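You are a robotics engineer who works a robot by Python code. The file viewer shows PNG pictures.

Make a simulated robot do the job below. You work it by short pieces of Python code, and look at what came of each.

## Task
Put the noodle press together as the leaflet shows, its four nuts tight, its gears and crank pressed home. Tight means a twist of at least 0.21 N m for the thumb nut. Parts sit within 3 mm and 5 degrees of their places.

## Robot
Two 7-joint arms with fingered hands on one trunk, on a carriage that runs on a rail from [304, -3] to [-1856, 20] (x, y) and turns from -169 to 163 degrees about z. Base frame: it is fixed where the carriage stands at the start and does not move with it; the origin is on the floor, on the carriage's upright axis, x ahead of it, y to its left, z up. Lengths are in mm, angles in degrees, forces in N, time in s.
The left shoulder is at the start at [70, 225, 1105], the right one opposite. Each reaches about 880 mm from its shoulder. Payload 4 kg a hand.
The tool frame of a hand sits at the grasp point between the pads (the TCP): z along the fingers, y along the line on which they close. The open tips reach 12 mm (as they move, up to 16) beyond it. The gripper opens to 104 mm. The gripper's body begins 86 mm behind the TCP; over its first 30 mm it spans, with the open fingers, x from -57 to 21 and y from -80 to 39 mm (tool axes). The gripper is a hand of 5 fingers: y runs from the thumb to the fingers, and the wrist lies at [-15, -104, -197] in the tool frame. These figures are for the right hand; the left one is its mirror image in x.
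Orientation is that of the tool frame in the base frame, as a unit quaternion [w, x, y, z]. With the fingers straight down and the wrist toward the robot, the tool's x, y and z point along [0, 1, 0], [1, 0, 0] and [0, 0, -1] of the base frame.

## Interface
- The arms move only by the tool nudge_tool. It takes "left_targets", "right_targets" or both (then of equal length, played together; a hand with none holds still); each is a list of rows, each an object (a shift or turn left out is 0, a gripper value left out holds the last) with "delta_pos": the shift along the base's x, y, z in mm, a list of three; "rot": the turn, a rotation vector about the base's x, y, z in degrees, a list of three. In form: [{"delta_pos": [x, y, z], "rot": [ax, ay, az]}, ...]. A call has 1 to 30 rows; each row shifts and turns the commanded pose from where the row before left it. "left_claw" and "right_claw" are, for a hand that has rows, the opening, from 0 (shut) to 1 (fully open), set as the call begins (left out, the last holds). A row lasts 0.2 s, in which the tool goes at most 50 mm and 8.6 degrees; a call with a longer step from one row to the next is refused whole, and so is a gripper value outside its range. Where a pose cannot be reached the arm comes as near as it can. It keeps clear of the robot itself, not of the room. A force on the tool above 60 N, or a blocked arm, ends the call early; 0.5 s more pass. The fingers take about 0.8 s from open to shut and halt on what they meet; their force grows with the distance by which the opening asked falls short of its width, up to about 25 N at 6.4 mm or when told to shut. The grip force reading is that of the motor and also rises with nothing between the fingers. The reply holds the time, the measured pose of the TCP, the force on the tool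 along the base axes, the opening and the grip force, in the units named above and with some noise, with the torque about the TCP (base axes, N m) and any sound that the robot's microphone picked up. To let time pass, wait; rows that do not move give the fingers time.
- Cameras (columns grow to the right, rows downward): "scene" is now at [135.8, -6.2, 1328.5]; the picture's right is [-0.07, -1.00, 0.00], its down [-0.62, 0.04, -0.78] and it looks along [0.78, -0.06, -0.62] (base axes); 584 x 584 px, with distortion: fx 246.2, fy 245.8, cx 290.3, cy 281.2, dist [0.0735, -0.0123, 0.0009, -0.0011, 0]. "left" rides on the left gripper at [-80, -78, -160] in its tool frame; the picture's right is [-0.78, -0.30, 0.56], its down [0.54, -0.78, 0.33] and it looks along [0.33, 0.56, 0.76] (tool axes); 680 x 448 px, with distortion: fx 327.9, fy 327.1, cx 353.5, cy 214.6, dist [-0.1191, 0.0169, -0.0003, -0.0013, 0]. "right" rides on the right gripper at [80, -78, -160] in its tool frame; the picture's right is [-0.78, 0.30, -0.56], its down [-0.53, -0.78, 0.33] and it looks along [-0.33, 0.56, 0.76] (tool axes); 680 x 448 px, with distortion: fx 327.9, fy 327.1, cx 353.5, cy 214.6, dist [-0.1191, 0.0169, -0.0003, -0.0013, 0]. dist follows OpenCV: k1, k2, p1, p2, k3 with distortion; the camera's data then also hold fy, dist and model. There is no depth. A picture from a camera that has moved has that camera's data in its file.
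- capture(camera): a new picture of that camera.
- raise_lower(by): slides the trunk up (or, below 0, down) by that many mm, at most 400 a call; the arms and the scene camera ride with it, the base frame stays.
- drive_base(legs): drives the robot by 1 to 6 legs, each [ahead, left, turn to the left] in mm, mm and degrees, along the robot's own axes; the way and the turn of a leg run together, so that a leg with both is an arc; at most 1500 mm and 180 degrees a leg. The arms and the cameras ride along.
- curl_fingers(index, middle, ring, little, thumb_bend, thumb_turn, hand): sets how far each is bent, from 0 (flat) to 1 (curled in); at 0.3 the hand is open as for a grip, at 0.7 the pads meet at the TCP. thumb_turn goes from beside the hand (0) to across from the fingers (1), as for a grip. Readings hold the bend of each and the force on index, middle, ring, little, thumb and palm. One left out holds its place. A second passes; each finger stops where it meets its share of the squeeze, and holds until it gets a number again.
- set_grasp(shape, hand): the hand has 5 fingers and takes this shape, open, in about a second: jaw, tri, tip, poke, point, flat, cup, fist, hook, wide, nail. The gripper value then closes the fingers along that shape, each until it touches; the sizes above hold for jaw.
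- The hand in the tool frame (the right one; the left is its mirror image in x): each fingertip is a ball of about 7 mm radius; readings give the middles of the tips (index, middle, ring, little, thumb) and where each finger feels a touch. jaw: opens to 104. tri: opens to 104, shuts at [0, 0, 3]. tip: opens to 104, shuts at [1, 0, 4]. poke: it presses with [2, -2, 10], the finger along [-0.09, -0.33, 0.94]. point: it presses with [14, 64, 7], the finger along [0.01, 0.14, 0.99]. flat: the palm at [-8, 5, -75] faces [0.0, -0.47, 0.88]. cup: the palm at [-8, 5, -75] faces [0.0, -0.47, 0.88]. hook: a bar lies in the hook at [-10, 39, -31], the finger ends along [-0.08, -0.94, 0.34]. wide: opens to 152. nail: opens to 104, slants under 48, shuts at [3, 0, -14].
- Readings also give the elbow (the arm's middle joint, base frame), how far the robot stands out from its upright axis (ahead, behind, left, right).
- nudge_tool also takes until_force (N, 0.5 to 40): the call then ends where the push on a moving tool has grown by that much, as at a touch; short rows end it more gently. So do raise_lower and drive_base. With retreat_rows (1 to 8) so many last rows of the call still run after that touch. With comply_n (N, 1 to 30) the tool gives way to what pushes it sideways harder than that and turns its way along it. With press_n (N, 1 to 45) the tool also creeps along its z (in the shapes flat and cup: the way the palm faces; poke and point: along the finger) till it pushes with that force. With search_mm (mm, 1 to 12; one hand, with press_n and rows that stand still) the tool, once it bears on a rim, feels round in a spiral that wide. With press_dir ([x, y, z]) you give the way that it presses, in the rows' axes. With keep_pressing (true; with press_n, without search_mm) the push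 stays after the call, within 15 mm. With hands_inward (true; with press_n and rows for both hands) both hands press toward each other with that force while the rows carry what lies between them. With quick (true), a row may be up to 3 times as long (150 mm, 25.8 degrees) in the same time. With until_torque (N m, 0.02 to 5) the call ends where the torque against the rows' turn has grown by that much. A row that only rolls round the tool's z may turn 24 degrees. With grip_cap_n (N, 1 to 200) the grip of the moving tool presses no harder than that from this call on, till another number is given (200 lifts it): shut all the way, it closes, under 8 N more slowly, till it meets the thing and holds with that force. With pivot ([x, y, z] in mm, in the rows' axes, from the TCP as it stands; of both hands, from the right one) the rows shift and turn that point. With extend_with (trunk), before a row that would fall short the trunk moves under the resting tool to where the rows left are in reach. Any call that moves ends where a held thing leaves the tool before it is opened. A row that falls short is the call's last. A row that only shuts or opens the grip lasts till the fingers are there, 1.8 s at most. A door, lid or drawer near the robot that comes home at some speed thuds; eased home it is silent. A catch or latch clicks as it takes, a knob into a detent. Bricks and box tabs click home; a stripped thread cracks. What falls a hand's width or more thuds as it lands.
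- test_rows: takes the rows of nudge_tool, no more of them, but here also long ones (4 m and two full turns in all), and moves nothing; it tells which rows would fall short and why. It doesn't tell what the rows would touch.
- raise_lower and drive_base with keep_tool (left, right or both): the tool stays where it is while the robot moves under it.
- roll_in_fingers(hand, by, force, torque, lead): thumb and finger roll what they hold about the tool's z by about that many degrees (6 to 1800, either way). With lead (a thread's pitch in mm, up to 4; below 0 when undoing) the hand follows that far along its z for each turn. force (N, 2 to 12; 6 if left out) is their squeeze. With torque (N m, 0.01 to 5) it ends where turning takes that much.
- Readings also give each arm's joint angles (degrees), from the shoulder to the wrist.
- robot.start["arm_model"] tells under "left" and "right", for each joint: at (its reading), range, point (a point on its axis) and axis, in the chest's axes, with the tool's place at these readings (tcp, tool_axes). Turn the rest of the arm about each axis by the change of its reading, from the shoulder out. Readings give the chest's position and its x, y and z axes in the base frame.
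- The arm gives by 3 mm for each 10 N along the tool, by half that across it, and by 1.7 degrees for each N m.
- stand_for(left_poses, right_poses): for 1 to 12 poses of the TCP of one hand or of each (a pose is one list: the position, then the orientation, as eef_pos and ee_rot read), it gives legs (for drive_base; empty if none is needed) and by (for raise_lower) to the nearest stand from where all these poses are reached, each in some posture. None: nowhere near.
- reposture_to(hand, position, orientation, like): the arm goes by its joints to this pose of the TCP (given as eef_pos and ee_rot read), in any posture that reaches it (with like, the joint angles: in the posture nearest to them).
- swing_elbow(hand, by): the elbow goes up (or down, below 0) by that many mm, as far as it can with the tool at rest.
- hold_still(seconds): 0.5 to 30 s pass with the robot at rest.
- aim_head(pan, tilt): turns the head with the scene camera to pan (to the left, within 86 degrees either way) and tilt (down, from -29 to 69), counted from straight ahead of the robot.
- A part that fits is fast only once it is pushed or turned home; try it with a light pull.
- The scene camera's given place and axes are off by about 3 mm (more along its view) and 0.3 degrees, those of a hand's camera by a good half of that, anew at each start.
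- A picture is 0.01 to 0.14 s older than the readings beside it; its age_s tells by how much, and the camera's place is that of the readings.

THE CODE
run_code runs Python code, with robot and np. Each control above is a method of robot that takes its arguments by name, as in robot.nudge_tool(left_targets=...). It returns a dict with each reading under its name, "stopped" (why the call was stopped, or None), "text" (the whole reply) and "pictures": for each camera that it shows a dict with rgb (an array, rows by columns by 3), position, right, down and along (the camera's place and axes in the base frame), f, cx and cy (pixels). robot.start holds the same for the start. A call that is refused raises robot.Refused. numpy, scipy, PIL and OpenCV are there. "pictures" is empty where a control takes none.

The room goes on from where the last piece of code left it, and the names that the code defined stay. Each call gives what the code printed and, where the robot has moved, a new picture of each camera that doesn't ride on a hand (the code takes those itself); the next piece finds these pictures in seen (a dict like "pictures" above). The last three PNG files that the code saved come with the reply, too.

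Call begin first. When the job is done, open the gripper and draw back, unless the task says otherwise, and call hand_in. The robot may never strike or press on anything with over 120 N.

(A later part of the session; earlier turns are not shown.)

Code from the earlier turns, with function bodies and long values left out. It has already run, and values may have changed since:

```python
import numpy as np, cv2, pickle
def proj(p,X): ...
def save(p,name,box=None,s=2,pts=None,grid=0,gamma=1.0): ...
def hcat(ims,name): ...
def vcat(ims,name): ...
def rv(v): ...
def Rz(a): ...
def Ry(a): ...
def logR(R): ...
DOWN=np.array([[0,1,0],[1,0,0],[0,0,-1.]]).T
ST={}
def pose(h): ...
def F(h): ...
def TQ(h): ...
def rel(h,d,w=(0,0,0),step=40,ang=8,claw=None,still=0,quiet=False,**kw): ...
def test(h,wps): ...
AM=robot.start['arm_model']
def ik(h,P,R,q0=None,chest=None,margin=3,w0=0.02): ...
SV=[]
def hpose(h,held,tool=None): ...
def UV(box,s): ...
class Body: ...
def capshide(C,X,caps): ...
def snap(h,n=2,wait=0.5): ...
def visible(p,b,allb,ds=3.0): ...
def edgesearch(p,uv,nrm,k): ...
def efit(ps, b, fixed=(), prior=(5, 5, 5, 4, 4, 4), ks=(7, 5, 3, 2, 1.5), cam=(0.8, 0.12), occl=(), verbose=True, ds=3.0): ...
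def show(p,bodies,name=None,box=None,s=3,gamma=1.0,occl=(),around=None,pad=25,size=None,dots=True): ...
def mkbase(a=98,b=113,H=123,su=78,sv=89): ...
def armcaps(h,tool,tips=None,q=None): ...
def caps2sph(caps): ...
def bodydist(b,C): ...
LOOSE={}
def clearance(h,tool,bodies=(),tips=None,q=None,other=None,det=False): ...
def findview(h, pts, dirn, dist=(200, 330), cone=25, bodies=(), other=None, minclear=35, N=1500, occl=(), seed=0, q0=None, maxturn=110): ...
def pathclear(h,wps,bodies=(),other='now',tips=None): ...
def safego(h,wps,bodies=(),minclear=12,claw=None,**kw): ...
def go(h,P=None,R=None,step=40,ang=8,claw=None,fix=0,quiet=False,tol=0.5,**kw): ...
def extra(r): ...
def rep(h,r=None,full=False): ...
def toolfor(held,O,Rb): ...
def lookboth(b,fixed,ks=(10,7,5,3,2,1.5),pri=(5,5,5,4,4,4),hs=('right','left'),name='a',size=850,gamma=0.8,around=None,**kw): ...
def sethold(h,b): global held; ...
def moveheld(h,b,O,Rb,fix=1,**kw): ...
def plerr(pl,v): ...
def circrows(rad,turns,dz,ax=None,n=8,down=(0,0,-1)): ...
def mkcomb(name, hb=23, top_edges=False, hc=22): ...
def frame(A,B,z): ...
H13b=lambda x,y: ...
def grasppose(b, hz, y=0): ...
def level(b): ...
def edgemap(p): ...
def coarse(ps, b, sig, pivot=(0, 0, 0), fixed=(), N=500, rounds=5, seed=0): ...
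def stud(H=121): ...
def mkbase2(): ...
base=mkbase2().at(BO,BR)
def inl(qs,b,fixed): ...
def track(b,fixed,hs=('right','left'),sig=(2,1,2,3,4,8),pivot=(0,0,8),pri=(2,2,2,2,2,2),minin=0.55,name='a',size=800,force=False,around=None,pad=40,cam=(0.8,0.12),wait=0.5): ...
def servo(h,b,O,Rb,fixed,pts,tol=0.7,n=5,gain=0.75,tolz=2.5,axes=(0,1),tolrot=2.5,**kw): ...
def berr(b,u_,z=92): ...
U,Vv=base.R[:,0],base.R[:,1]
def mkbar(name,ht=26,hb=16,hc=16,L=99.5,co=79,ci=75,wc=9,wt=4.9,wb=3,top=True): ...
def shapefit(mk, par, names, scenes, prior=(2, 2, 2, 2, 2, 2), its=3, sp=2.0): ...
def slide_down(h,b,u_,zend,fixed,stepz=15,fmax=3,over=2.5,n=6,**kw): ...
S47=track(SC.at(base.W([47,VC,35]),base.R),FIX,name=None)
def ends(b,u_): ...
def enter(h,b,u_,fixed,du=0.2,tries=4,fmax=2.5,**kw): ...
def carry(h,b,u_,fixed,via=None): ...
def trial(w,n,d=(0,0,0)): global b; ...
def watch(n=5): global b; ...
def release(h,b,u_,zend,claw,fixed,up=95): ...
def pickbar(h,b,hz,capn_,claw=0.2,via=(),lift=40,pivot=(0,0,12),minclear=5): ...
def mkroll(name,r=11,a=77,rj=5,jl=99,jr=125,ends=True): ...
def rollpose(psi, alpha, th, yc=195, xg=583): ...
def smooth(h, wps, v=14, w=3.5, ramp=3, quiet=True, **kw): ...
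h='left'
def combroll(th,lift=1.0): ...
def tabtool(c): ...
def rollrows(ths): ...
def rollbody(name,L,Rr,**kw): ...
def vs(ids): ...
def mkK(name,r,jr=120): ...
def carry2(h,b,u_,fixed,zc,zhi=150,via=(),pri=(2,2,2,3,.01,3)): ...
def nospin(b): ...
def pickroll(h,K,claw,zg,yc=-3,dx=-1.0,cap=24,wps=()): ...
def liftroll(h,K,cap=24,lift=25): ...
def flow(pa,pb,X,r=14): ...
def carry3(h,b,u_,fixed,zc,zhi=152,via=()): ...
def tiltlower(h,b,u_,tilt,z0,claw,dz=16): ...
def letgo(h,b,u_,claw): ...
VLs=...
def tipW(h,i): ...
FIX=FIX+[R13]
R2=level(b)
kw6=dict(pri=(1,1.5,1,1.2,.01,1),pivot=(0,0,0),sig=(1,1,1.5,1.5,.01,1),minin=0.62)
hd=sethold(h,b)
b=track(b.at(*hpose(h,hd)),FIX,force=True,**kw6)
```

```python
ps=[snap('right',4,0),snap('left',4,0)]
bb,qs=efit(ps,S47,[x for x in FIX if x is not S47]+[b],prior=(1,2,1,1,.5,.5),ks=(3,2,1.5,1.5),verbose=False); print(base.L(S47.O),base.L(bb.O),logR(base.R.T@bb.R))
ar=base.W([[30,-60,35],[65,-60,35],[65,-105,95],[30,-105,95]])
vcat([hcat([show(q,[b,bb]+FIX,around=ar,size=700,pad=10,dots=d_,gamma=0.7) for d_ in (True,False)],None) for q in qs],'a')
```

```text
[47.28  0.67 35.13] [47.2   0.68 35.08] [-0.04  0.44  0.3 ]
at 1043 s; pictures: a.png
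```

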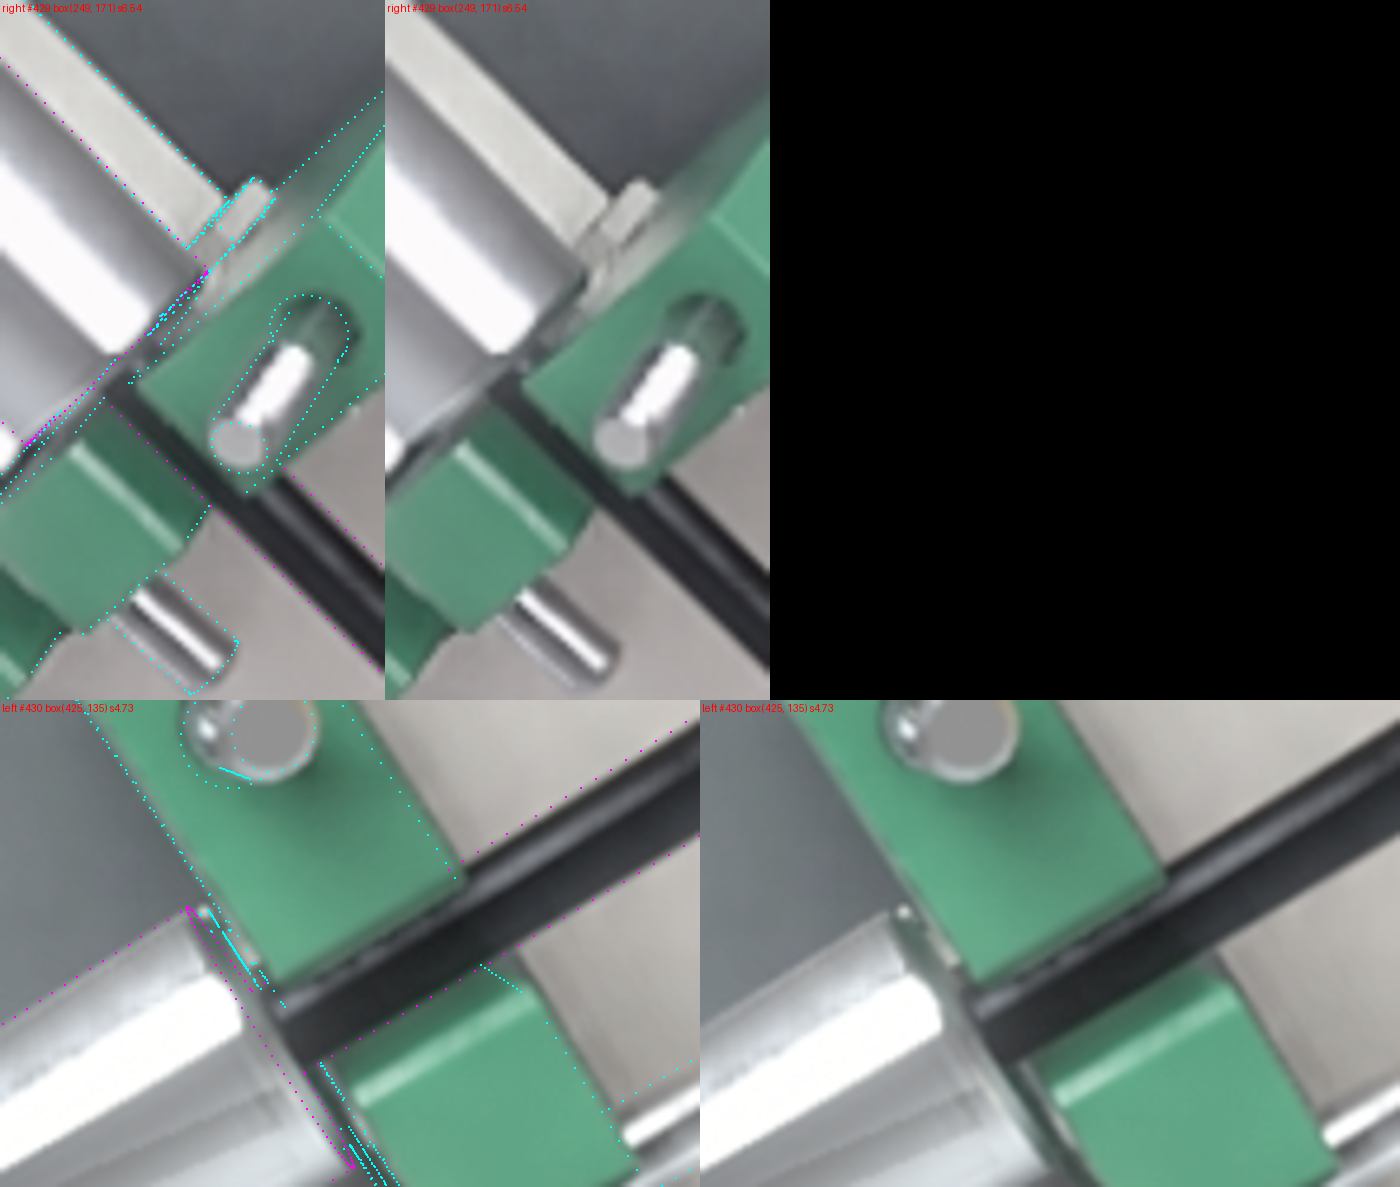

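```python
def rstep(h,b,u_,zr,zl,v,g=0.85,fmax=7,name='a',du=0.5):
    e=ends(b,u_); hd=sethold(h,b); zc=e[:,2].mean()+92; tl=np.degrees(np.arctan((e[1,2]-e[0,2])/178)); tt=np.degrees(np.arctan((zl-zr)/178))
    Fu=F(h)@U; Tz=TQ(h)[2]
    r=rel(h,g*(Vv*(v-e[:,1].mean())+np.array([0,0,(zr+zl)/2-zc]))+U*np.clip(Fu*0.3,-.8,.8),U*(tt-tl)*g+np.array([0,0,np.clip(Tz*6,-.7,.7)]),step=0.9,ang=0.6,until_force=fmax,still=1,quiet=True)
    b=track(b.at(*hpose(h,hd)),FIX,force=True,name=name,**kw6); berr(b,u_,69.5); rep(h); return b
print(logR(base.R.T@pose(h)[1]@DOWN.T@Ry(-38)))
b=rstep(h,b,47,82,83,1.2)
b=rstep(h,b,47,79.5,83,1.3)
```

```text
[-0.22  0.19  0.46]
coarse [ 0.2 -1.9 -0.3  1.6  0.   2.1]
inliers 0.83, after search 0.84
ends [[1.1, 1.5, 6.1], [0.5, 1.2, 15.8]] rot [ 2.9 37.8  1.2] inl 0.84
l P[791.4, -42.1, 840.0] F[-0.5, 0.4, -4.9] T[0.04, -0.02, -0.06] gap 25.3 ff[9.9, 9.4, 0.1, 0.0, 16.8]
coarse [-0.6 -1.3  2.7 -0.3 -0.   0.6]
inliers 0.85, after search 0.82
ends [[1.2, 1.3, 9.3], [-0.2, 1.3, 13.3]] rot [ 1.1 37.9  0.8] inl 0.85
l P[791.0, -42.3, 840.0] F[0.1, 0.4, -4.6] T[0.01, -0.02, 0.0] gap 25.3 ff[10.1, 9.3, 0.0, 0.1, 16.9]
at 1046 s; pictures: scene, a.png
```

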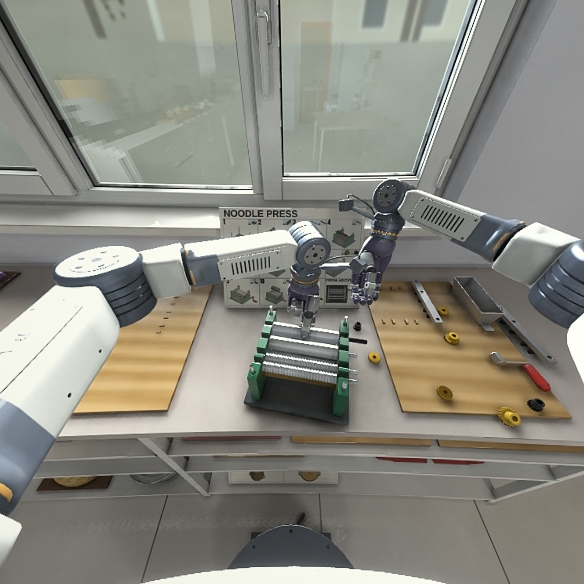

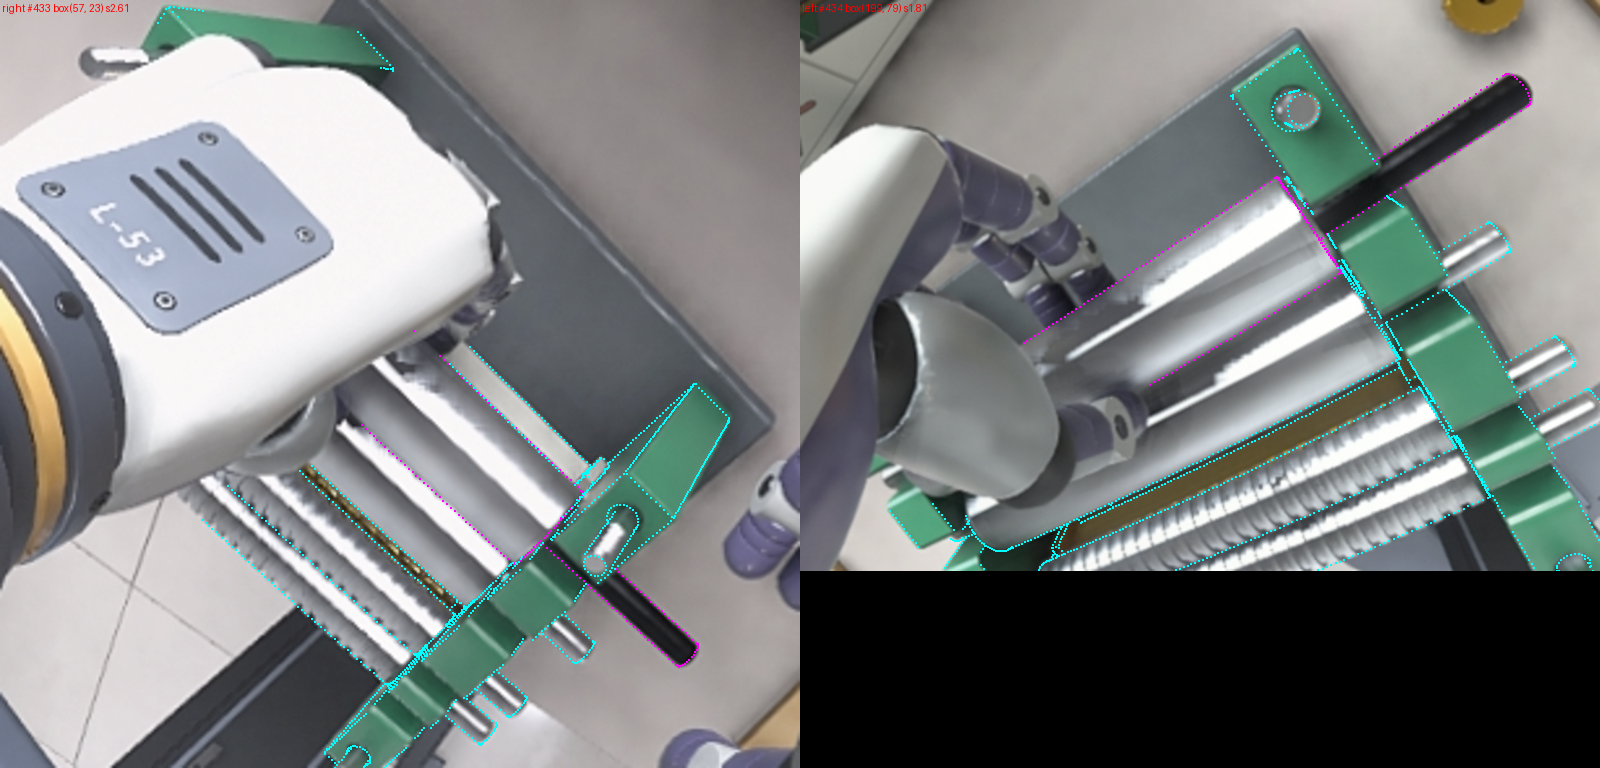

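```python
b=rstep(h,b,47,77.5,82,-0.2,name=None)
b=rstep(h,b,47,76.5,77,-0.2)
```

```text
coarse [ 0.1 -2.1 -0.6 -0.1 -0.  -0.5]
inliers 0.80, after search 0.79
ends [[0.9, 1.0, 9.3], [0.7, 0.9, 11.3]] rot [ 0.6 37.9  0.3] inl 0.80
l P[791.3, -43.4, 838.7] F[0.4, 0.3, -4.2] T[0.03, 0.0, 0.01] gap 25.3 ff[10.2, 9.9, 0.0, 0.0, 17.3]
coarse [-0.4 -2.7  2.1  0.6 -0.   1. ]
inliers 0.80, after search 0.68
ends [[1.2, 1.2, 7.6], [0.7, 1.2, 9.3]] rot [ 0.5 37.9  0.3] inl 0.80
l P[790.4, -42.4, 837.4] F[0.3, -0.1, -4.7] T[0.0, 0.0, -0.01] gap 25.1 ff[10.2, 9.6, 0.0, 0.1, 17.4]
at 1050 s; pictures: scene, a.png
```

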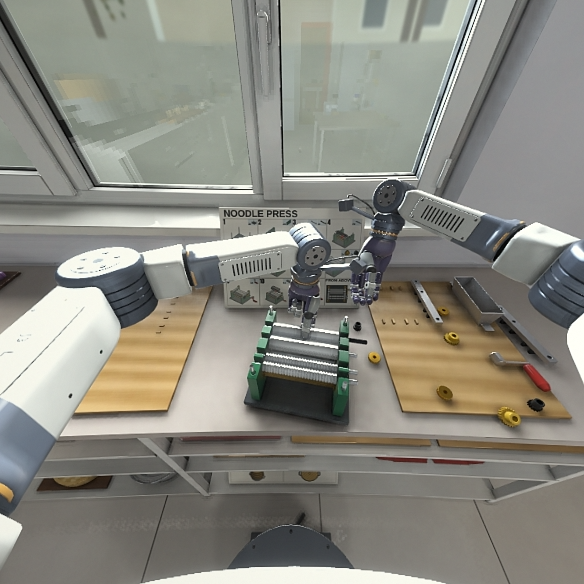

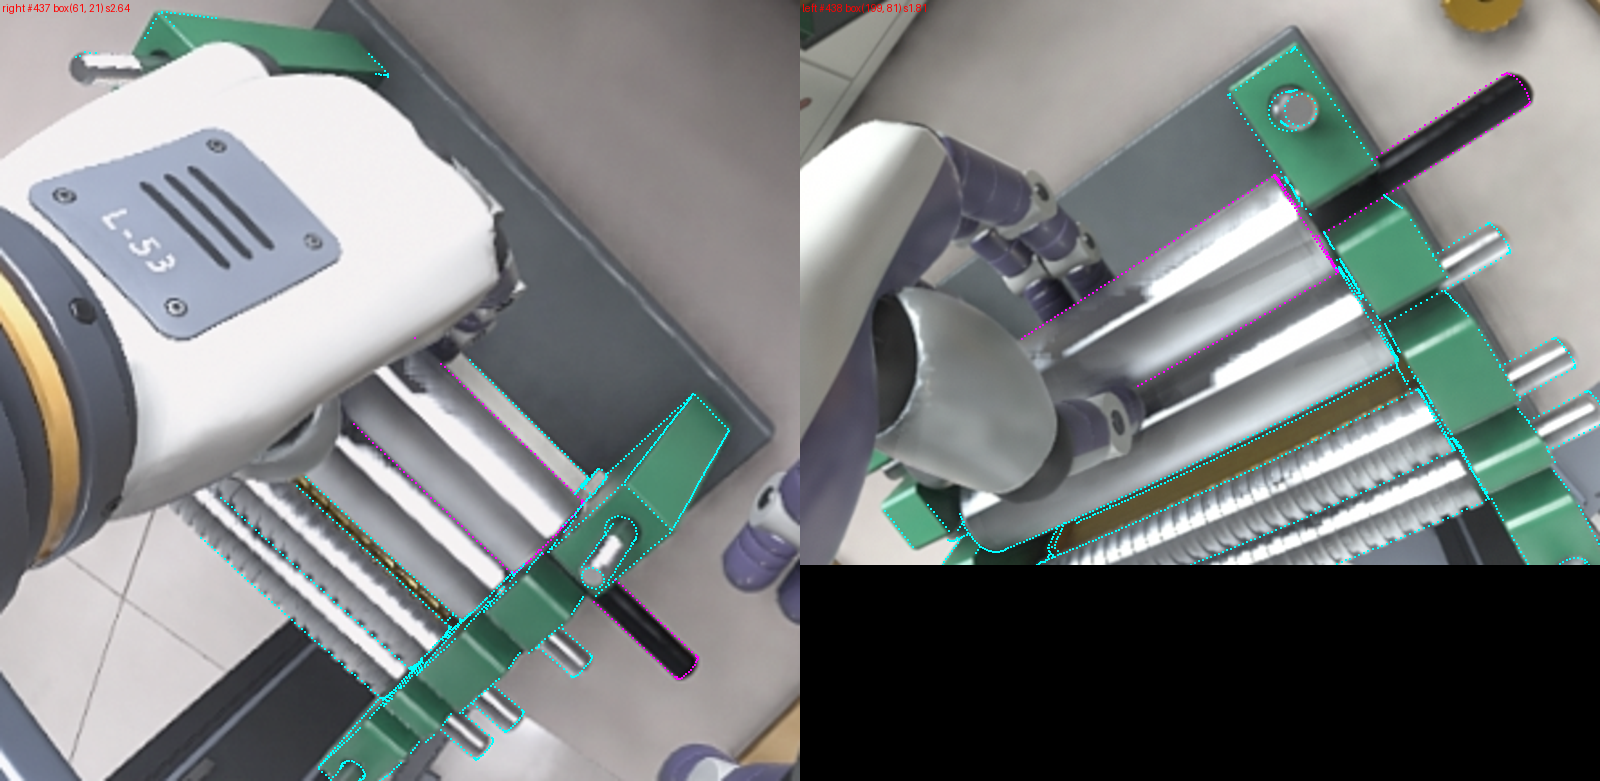

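```python
hd=sethold(h,b)
r=rel(h,[0,0,-6],-U*0.4,step=0.8,until_force=5)
b=track(b.at(*hpose(h,hd)),FIX,force=True,**kw6); berr(b,47,69.5); print('TCP in part',b.L(pose(h)[0])); rep(h); print(ST['left_touch'])
```

```text
l P[790.2, -43.1, 835.7] F[0.7, 0.5, -1.7] T[0.06, 0.02, 0.07] gap 25.1 ff[9.8, 9.6, 0.0, 0.0, 18.7]
   STOP=stopped in row 6 (left hand) by asked force :: 
coarse [-0.6 -1.2  2.1  0.7 -0.   0.7]
inliers 0.86, after search 0.82
ends [[1.2, 1.0, 6.4], [0.9, 1.0, 6.7]] rot [ 0.1 38.3  0.1] inl 0.86
TCP in part [-0.1  -4.01  1.38]
l P[790.2, -43.1, 835.8] F[0.3, -0.4, -2.2] T[0.03, 0.04, 0.03] gap 25.1 ff[9.7, 9.7, 0.1, 0.0, 18.6]
[[-8.8, 16.1, 4.2], [8.6, 15.9, 4.1], None, None, [-0.4, -16.7, 4.5]]
at 1052 s; pictures: scene, a.png
```

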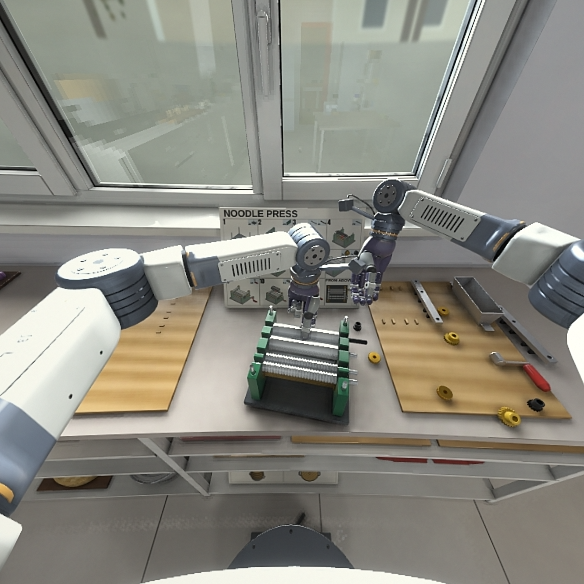

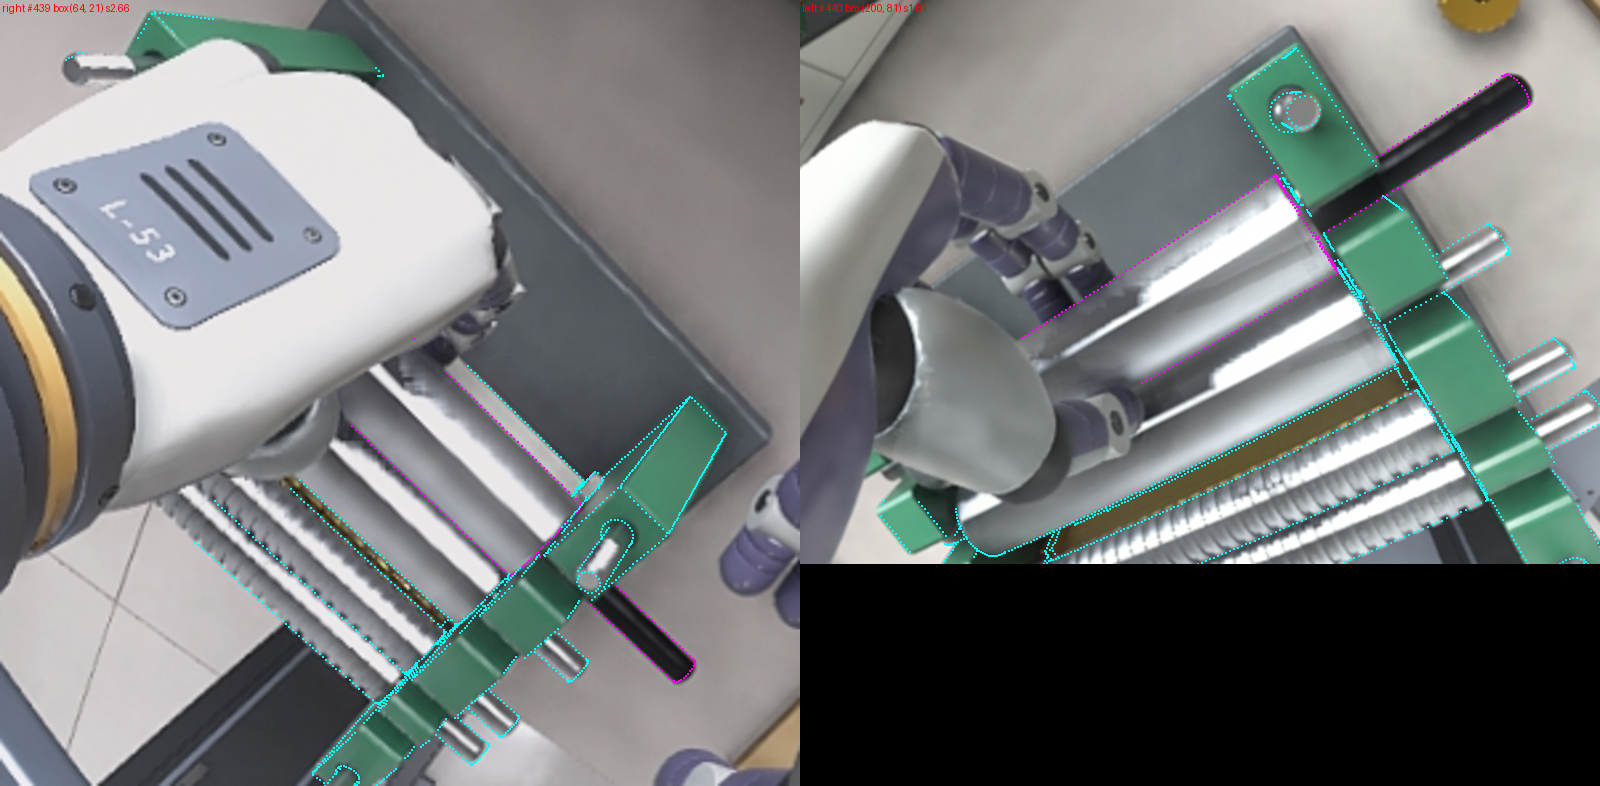

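```python
b=letgo(h,b,47,(0.26,0.35))
```

```text
l P[791.3, -43.1, 836.1] F[2.7, -0.3, -1.6] T[-0.03, -0.02, -0.03] gap 29.9 ff[1.7, 1.6, 0.0, 0.0, 0.0]
l P[790.2, -43.1, 837.1] F[-0.3, 0.5, -0.4] T[-0.02, -0.01, 0.0] gap 37.3 ff[0.2, 0.5, 0.0, 0.1, 0.1]
l P[808.2, -49.0, 859.8] F[0.6, 0.0, -0.3] T[0.03, -0.03, -0.02] gap 36.6 ff[0.1, 0.0, 0.1, 0.0, 0.0]
ends [[-0.3, 0.2, 0.7], [-2.1, 0.2, -1.1]] rot [-0.6  0.   0.6] inl 0.81
at 1059 s; pictures: scene, a.png
```

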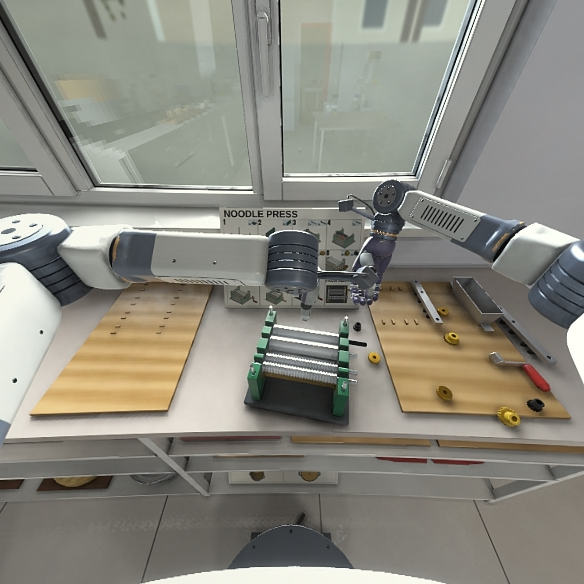

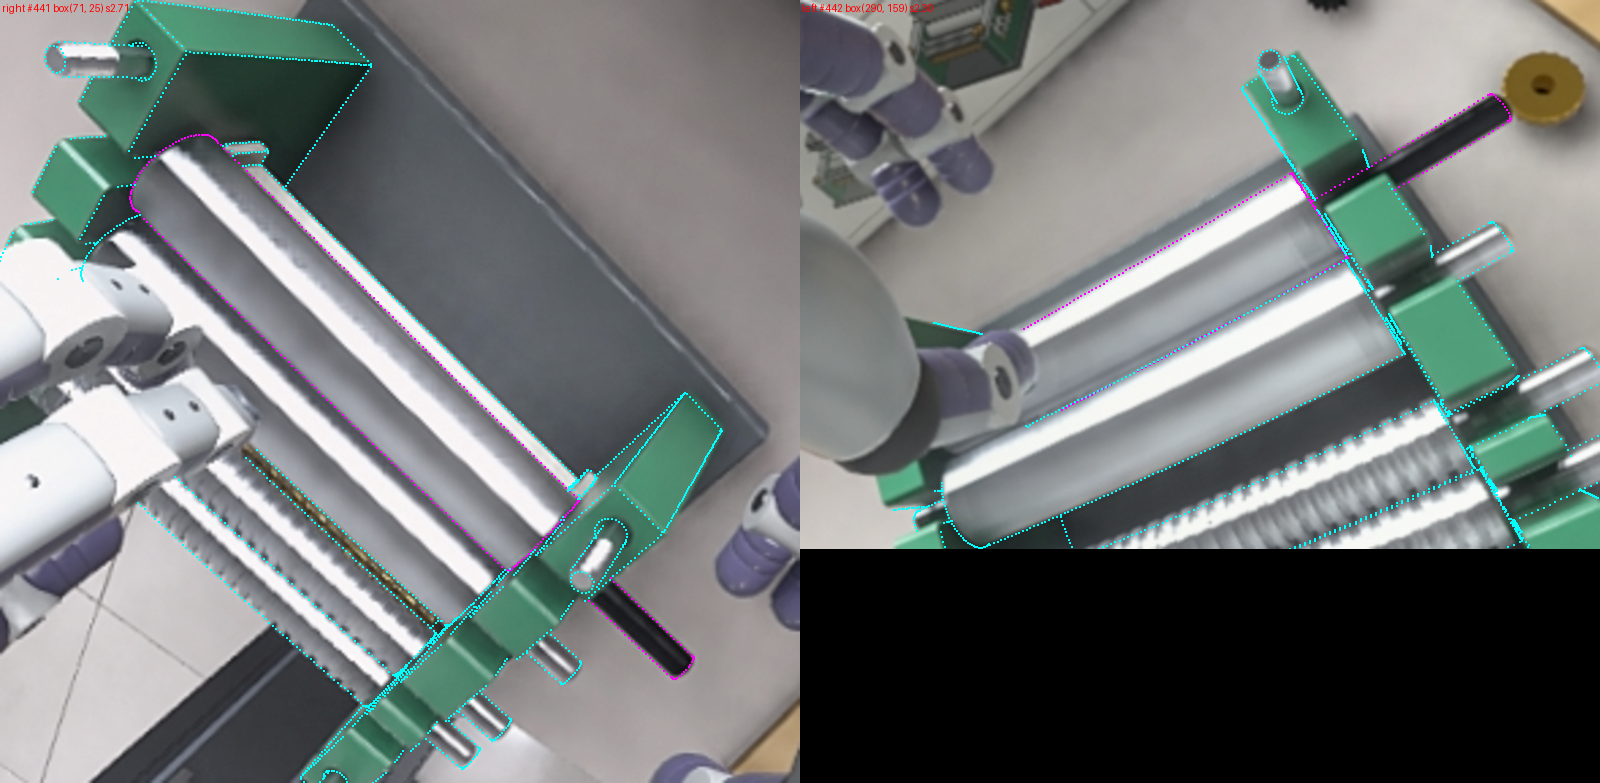

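```python
R47=R2.at(base.W([47,0.8,70]),base.R); FIX=FIX+[R47]
P,R=pose(h); safego(h,[(P+[0,120,30],R),(VLs[0]+[0,0,50],VLs[1]),VLs],FIX)
pl=snap(h); pr=snap('right',2,0)
b,qs=efit([pl,pr],R47,FIX[:-1],prior=(1,1,3,2,.01,.5)); berr(b,47,69.5)
pts=base.W([[-55,101,60],[55,101,60],[-55,101,95],[55,101,95],[0,101,35]])
hcat([show(qs[0],[b]+FIX[:-1],size=900,around=pts,dots=d_) for d_ in (True,False)],'a')
```

```text
path {'base': 26.9, 'plate': 27.7, 'scraper': 33.6, 'roller': 39.9, 'roller2': 31.4, 'cutter2': 58.4, 'room': 38.3} ikerr 0.0 q [ 48.  59. -73. 104. 107. -16.   5.]
efit d [-0.55 -1.19  0.34  0.09 -0.    0.2 ] sd [0.16 0.26 0.2  0.15 0.01 0.13] inl 250/294 fixed 917/1461 cam [[1.8, -1.2, -0.4, 0.1, 0.0, -0.1], [-0.0, -0.4, 0.6, -0.0, -0.0, -0.1]]
ends [[-0.2, -0.6, 0.7], [-0.9, -0.6, 1.0]] rot [ 0.1 -0.   0.2] inl 0.73
at 1064 s; pictures: scene, a.png
```

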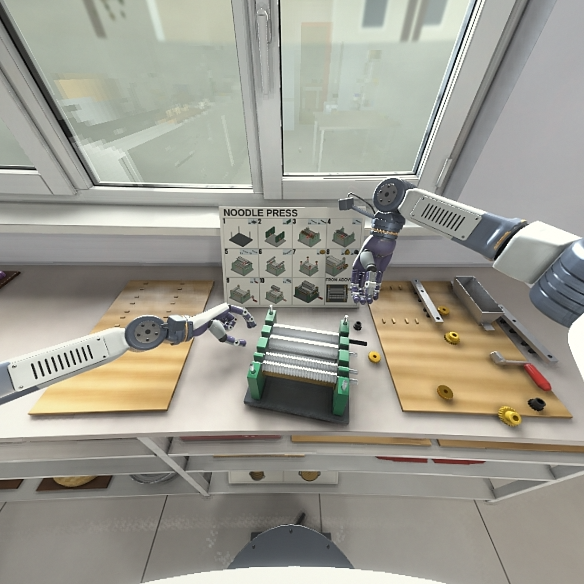

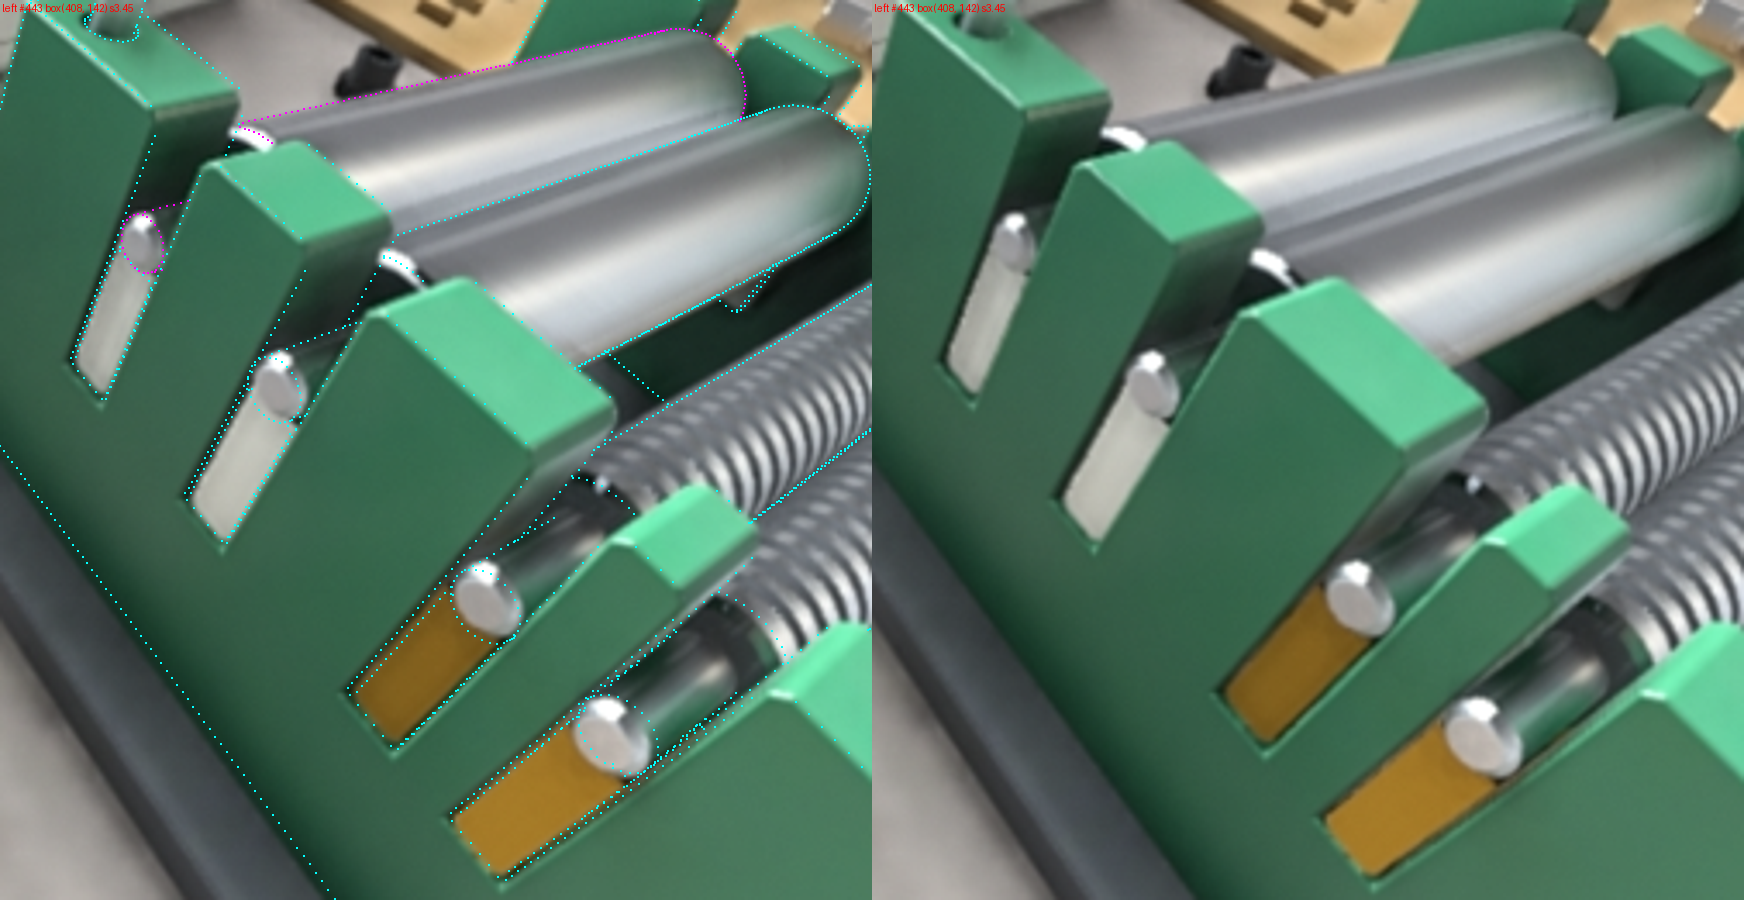

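```python
def mktop(name='topbar',a=90,w=10,t=10,tl=17,tw=4.7,tv=9,rh=4.8,rm=4.8,um=30):
    # origin: middle of the top face
    B=Body(name); B.box([-a,-w,-t],[a,w,0])
    for u_ in (-78,78): B.circ(2,[u_,0,0],rh)
    B.circ(2,[um,0,0],rm)
    for u_ in (-49,-27,13,47): B.box([u_-tw,-tv,-t-tl],[u_+tw,tv,-t])
    return B
def barat(A,Bp,z): 
    A=np.array(A); Bp=np.array(Bp); d=Bp-A; return mktop().at(np.r_[(A+Bp)/2,z],Rz(np.degrees(np.arctan2(d[1],d[0]))))
B1=barat((880.9,-413.7),(1037.3,-415.7),778); B2=barat((774.5,-626.3),(930.7,-615.3),768.5)
def sees(p,X): uv=proj(p,X); return ((uv[:,0]>0)&(uv[:,0]<680)&(uv[:,1]>0)&(uv[:,1]<448)).all() and not capshide(p['position'],np.array(X),p.get('caps',[])).any()
i1=[i for i in range(9) if sees(SV[i],B1.W([[-90,0,0],[0,0,0],[90,0,0]]))]; i2=[i for i in range(9) if sees(SV[i],B2.W([[-90,0,0],[0,0,0],[90,0,0]]))]; print(i1,i2)
vcat([hcat([show(SV[i],[B1],size=600,pad=10,gamma=.8) for i in i1[:3]],None),hcat([show(SV[i],[B2],size=600,pad=10,gamma=.8) for i in i2[:3]],None)],'a')
```

```text
[1, 2, 3, 8] [4]
at 1064 s; pictures: a.png
```

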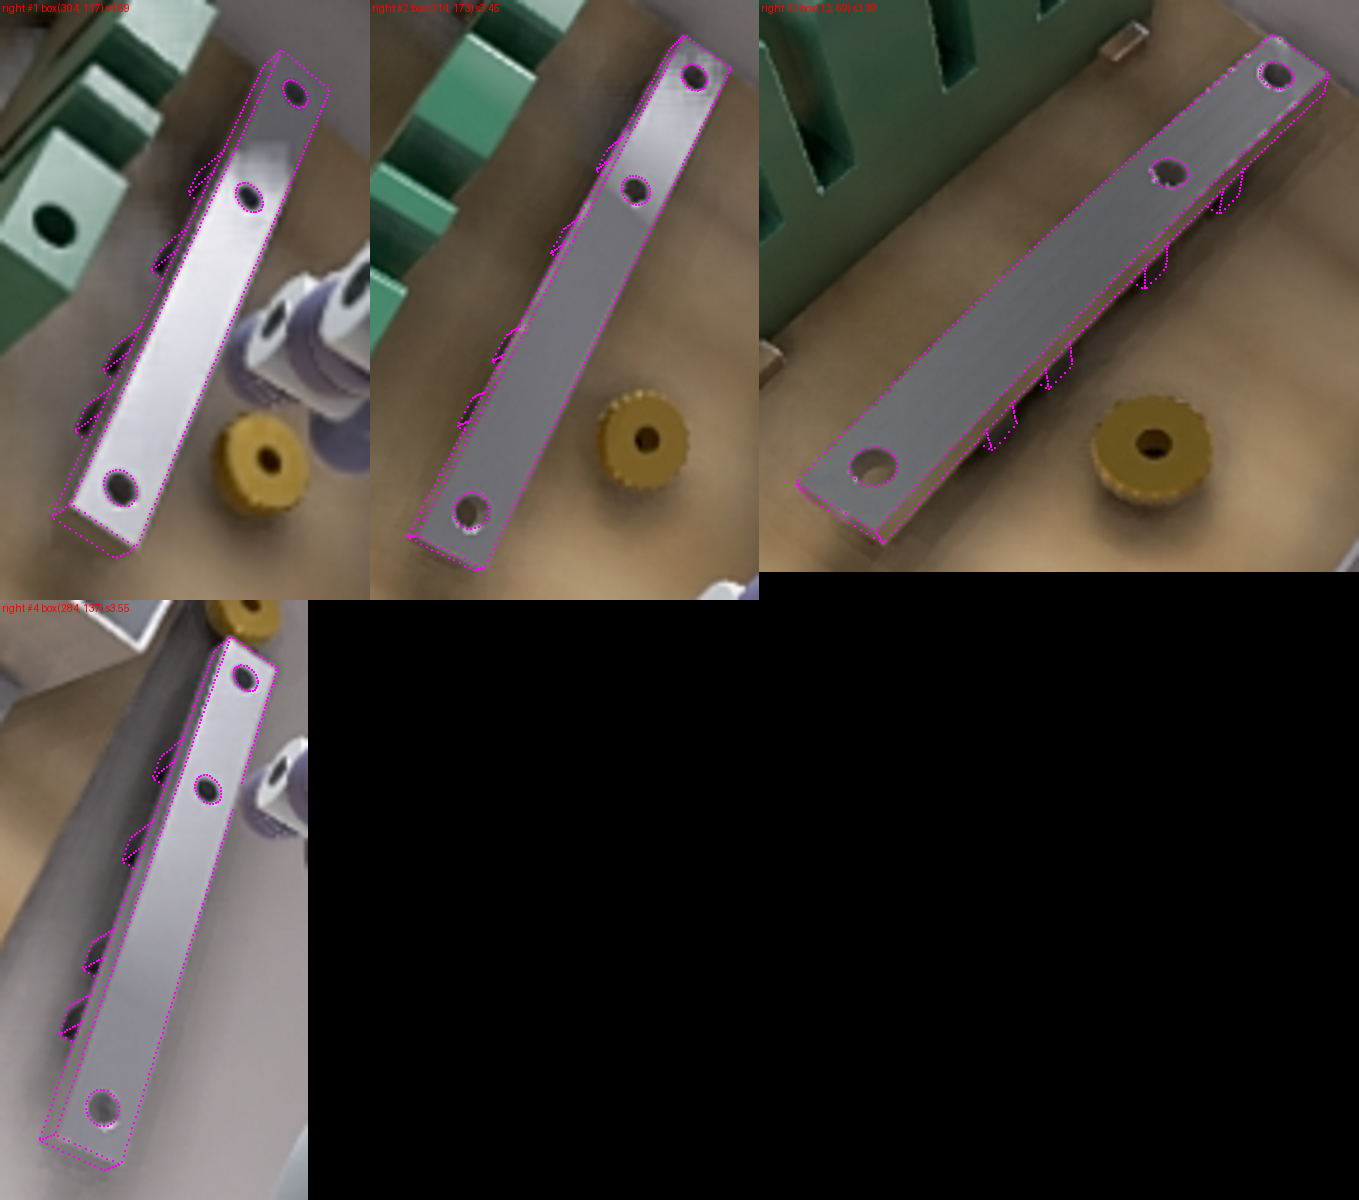

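```python
h='right'; rep(h,full=True); print(AM['right']['range'])
for yw in (90,-90):
    q=np.array(ST['right_joint angles'])
    for nm,P_,R_ in (('B1',B1.W([0,0,-2]),B1.R),('B2',B2.W([0,0,-2]),B2.R),('R',base.W([0,-90,100]),base.R),('L',base.W([0,90,100]),base.R)):
        R=R_@Rz(yw)@DOWN; qq=np.array(ST['right_joint angles']); P0,R0=pose(h); w=logR(R@R0.T)
        for t in np.linspace(0.1,1,10): qq,e=ik(h,P0+t*(P_-P0),rv(w*t)@R0,qq)
        print(yw,nm,round(e,1),np.round(qq),clearance(h,(P_,R),[],q=qq,det=True), test(h,[(P_+[0,0,100],R),(P_,R)])[:60].replace('\n',' '))
print({k:v.boxes for k,v in LOOSE.items()})
```

```text
r P[831.4, -173.5, 917.5] F[-0.1, -0.2, 0.7] T[0.02, 0.01, 0.0] gap 37.1 ff[0.0, 0.1, 0.0, 0.0, 0.0]
   j[88.8, 30.4, -89.2, 63.5, 111.8, -102.6, 36.6] z[-0.865, 0.147, -0.48] y[0.498, 0.133, -0.857] elbow[668.9, -386.3, 1099.6]
   tips[[5.8, 25.7, 3.9], [-11.6, 26.0, 4.6], [-28.5, 26.0, 0.3], [-42.4, 27.8, -12.4], [-0.2, -26.4, 3.3]]
[[-66.0, 170.0], [-23.0, 147.0], [-147.0, 147.0], [2.0, 144.0], [-164.0, 164.0], [-115.0, 115.0], [-172.0, 172.0]]
90 B1 14.6 [  77.   28.  -73.    7.  112.  -90. -114.] {'room': 20.9, 'rightparts': -22.1, 'hopper': 39.8} right hand would fall short: row 1, 2 (row 1: the arm is str
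90 B2 38.2 [  74.   46.  -73.    7.  109.  -96. -135.] {'room': 11.4, 'rightparts': -27.3, 'hopper': -36.5} right hand would fall short: row 1, 2 (row 1: the arm is str
90 R 0.0 [ 74.  56. -80. 121.  92. -56. -19.] {} every row is in reach right fingertips at the last pose, as 
90 L 0.0 [ 78.  25. -85. 106.  80. -56.  -0.] {} every row is in reach right fingertips at the last pose, as 
-90 B1 0.0 [  86.   34. -109.   57.   65.  -87.  119.] {'room': 20.9, 'rightparts': -22.1, 'hopper': 41.2} every row is in reach right fingertips at the last pose, as 
-90 B2 0.0 [  82.   63. -105.   70.   56.  -74.  104.] {'room': 11.4, 'rightparts': -27.7, 'hopper': -25.5} every row is in reach right fingertips at the last pose, as 
-90 R 6.9 [ 129.   -5. -144.  106.  128.  -73.  169.] {} every row is in reach right fingertips at the last pose, as 
-90 L 10.5 [ 113.  -20. -130.   71.  128.  -94.  169.] {} right hand would fall short: row 2 (row 2: the arm would mee
{'rightparts': [(array([ 610. , -650. ,  744.5]), array([1070., -180.,  785.]))], 'hopper': [(array([ 840. , -600. ,  744.5]), array([1070., -510.,  825.]))]}
at 1064 s; pictures: scene
```

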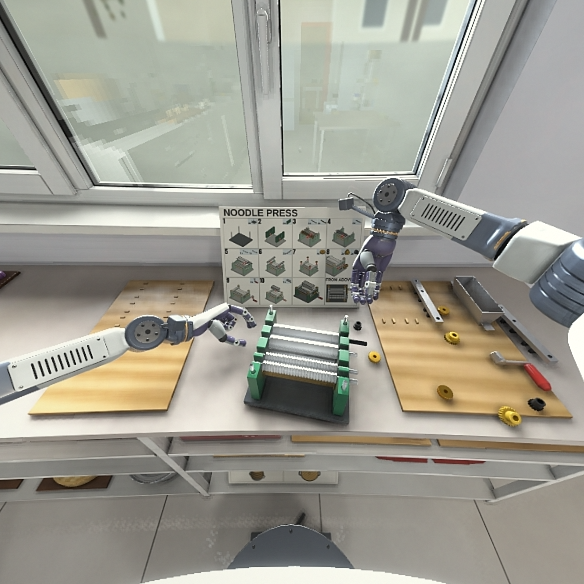

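```python
ims=[save(SV[i],'tmp',s=1.0,grid=50) for i in range(9)]
vcat([hcat(ims[0:3],None),hcat(ims[3:6],None),hcat(ims[6:9],None)],'a')
for i in range(9): print(i,np.round(SV[i]['position']))
```

```text
0 [ 664.  -22. 1107.]
1 [ 681. -302. 1085.]
2 [ 825. -340. 1090.]
3 [ 821. -525. 1085.]
4 [ 665. -521. 1041.]
5 [ 762. -515. 1096.]
6 [ 697.  -94. 1117.]
7 [ 598. -181. 1109.]
8 [ 669.  -70. 1109.]
at 1064 s; pictures: tmp.png
```

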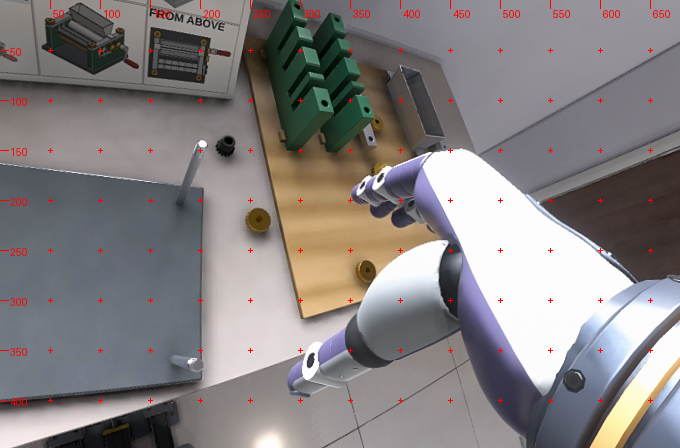

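```python
save(SV[3],'a',s=2,grid=50); save(SV[4],'b',s=2,grid=50); save(SV[2],'c',s=2,grid=50)
```

```text
at 1064 s; pictures: a.png, b.png, c.png
```

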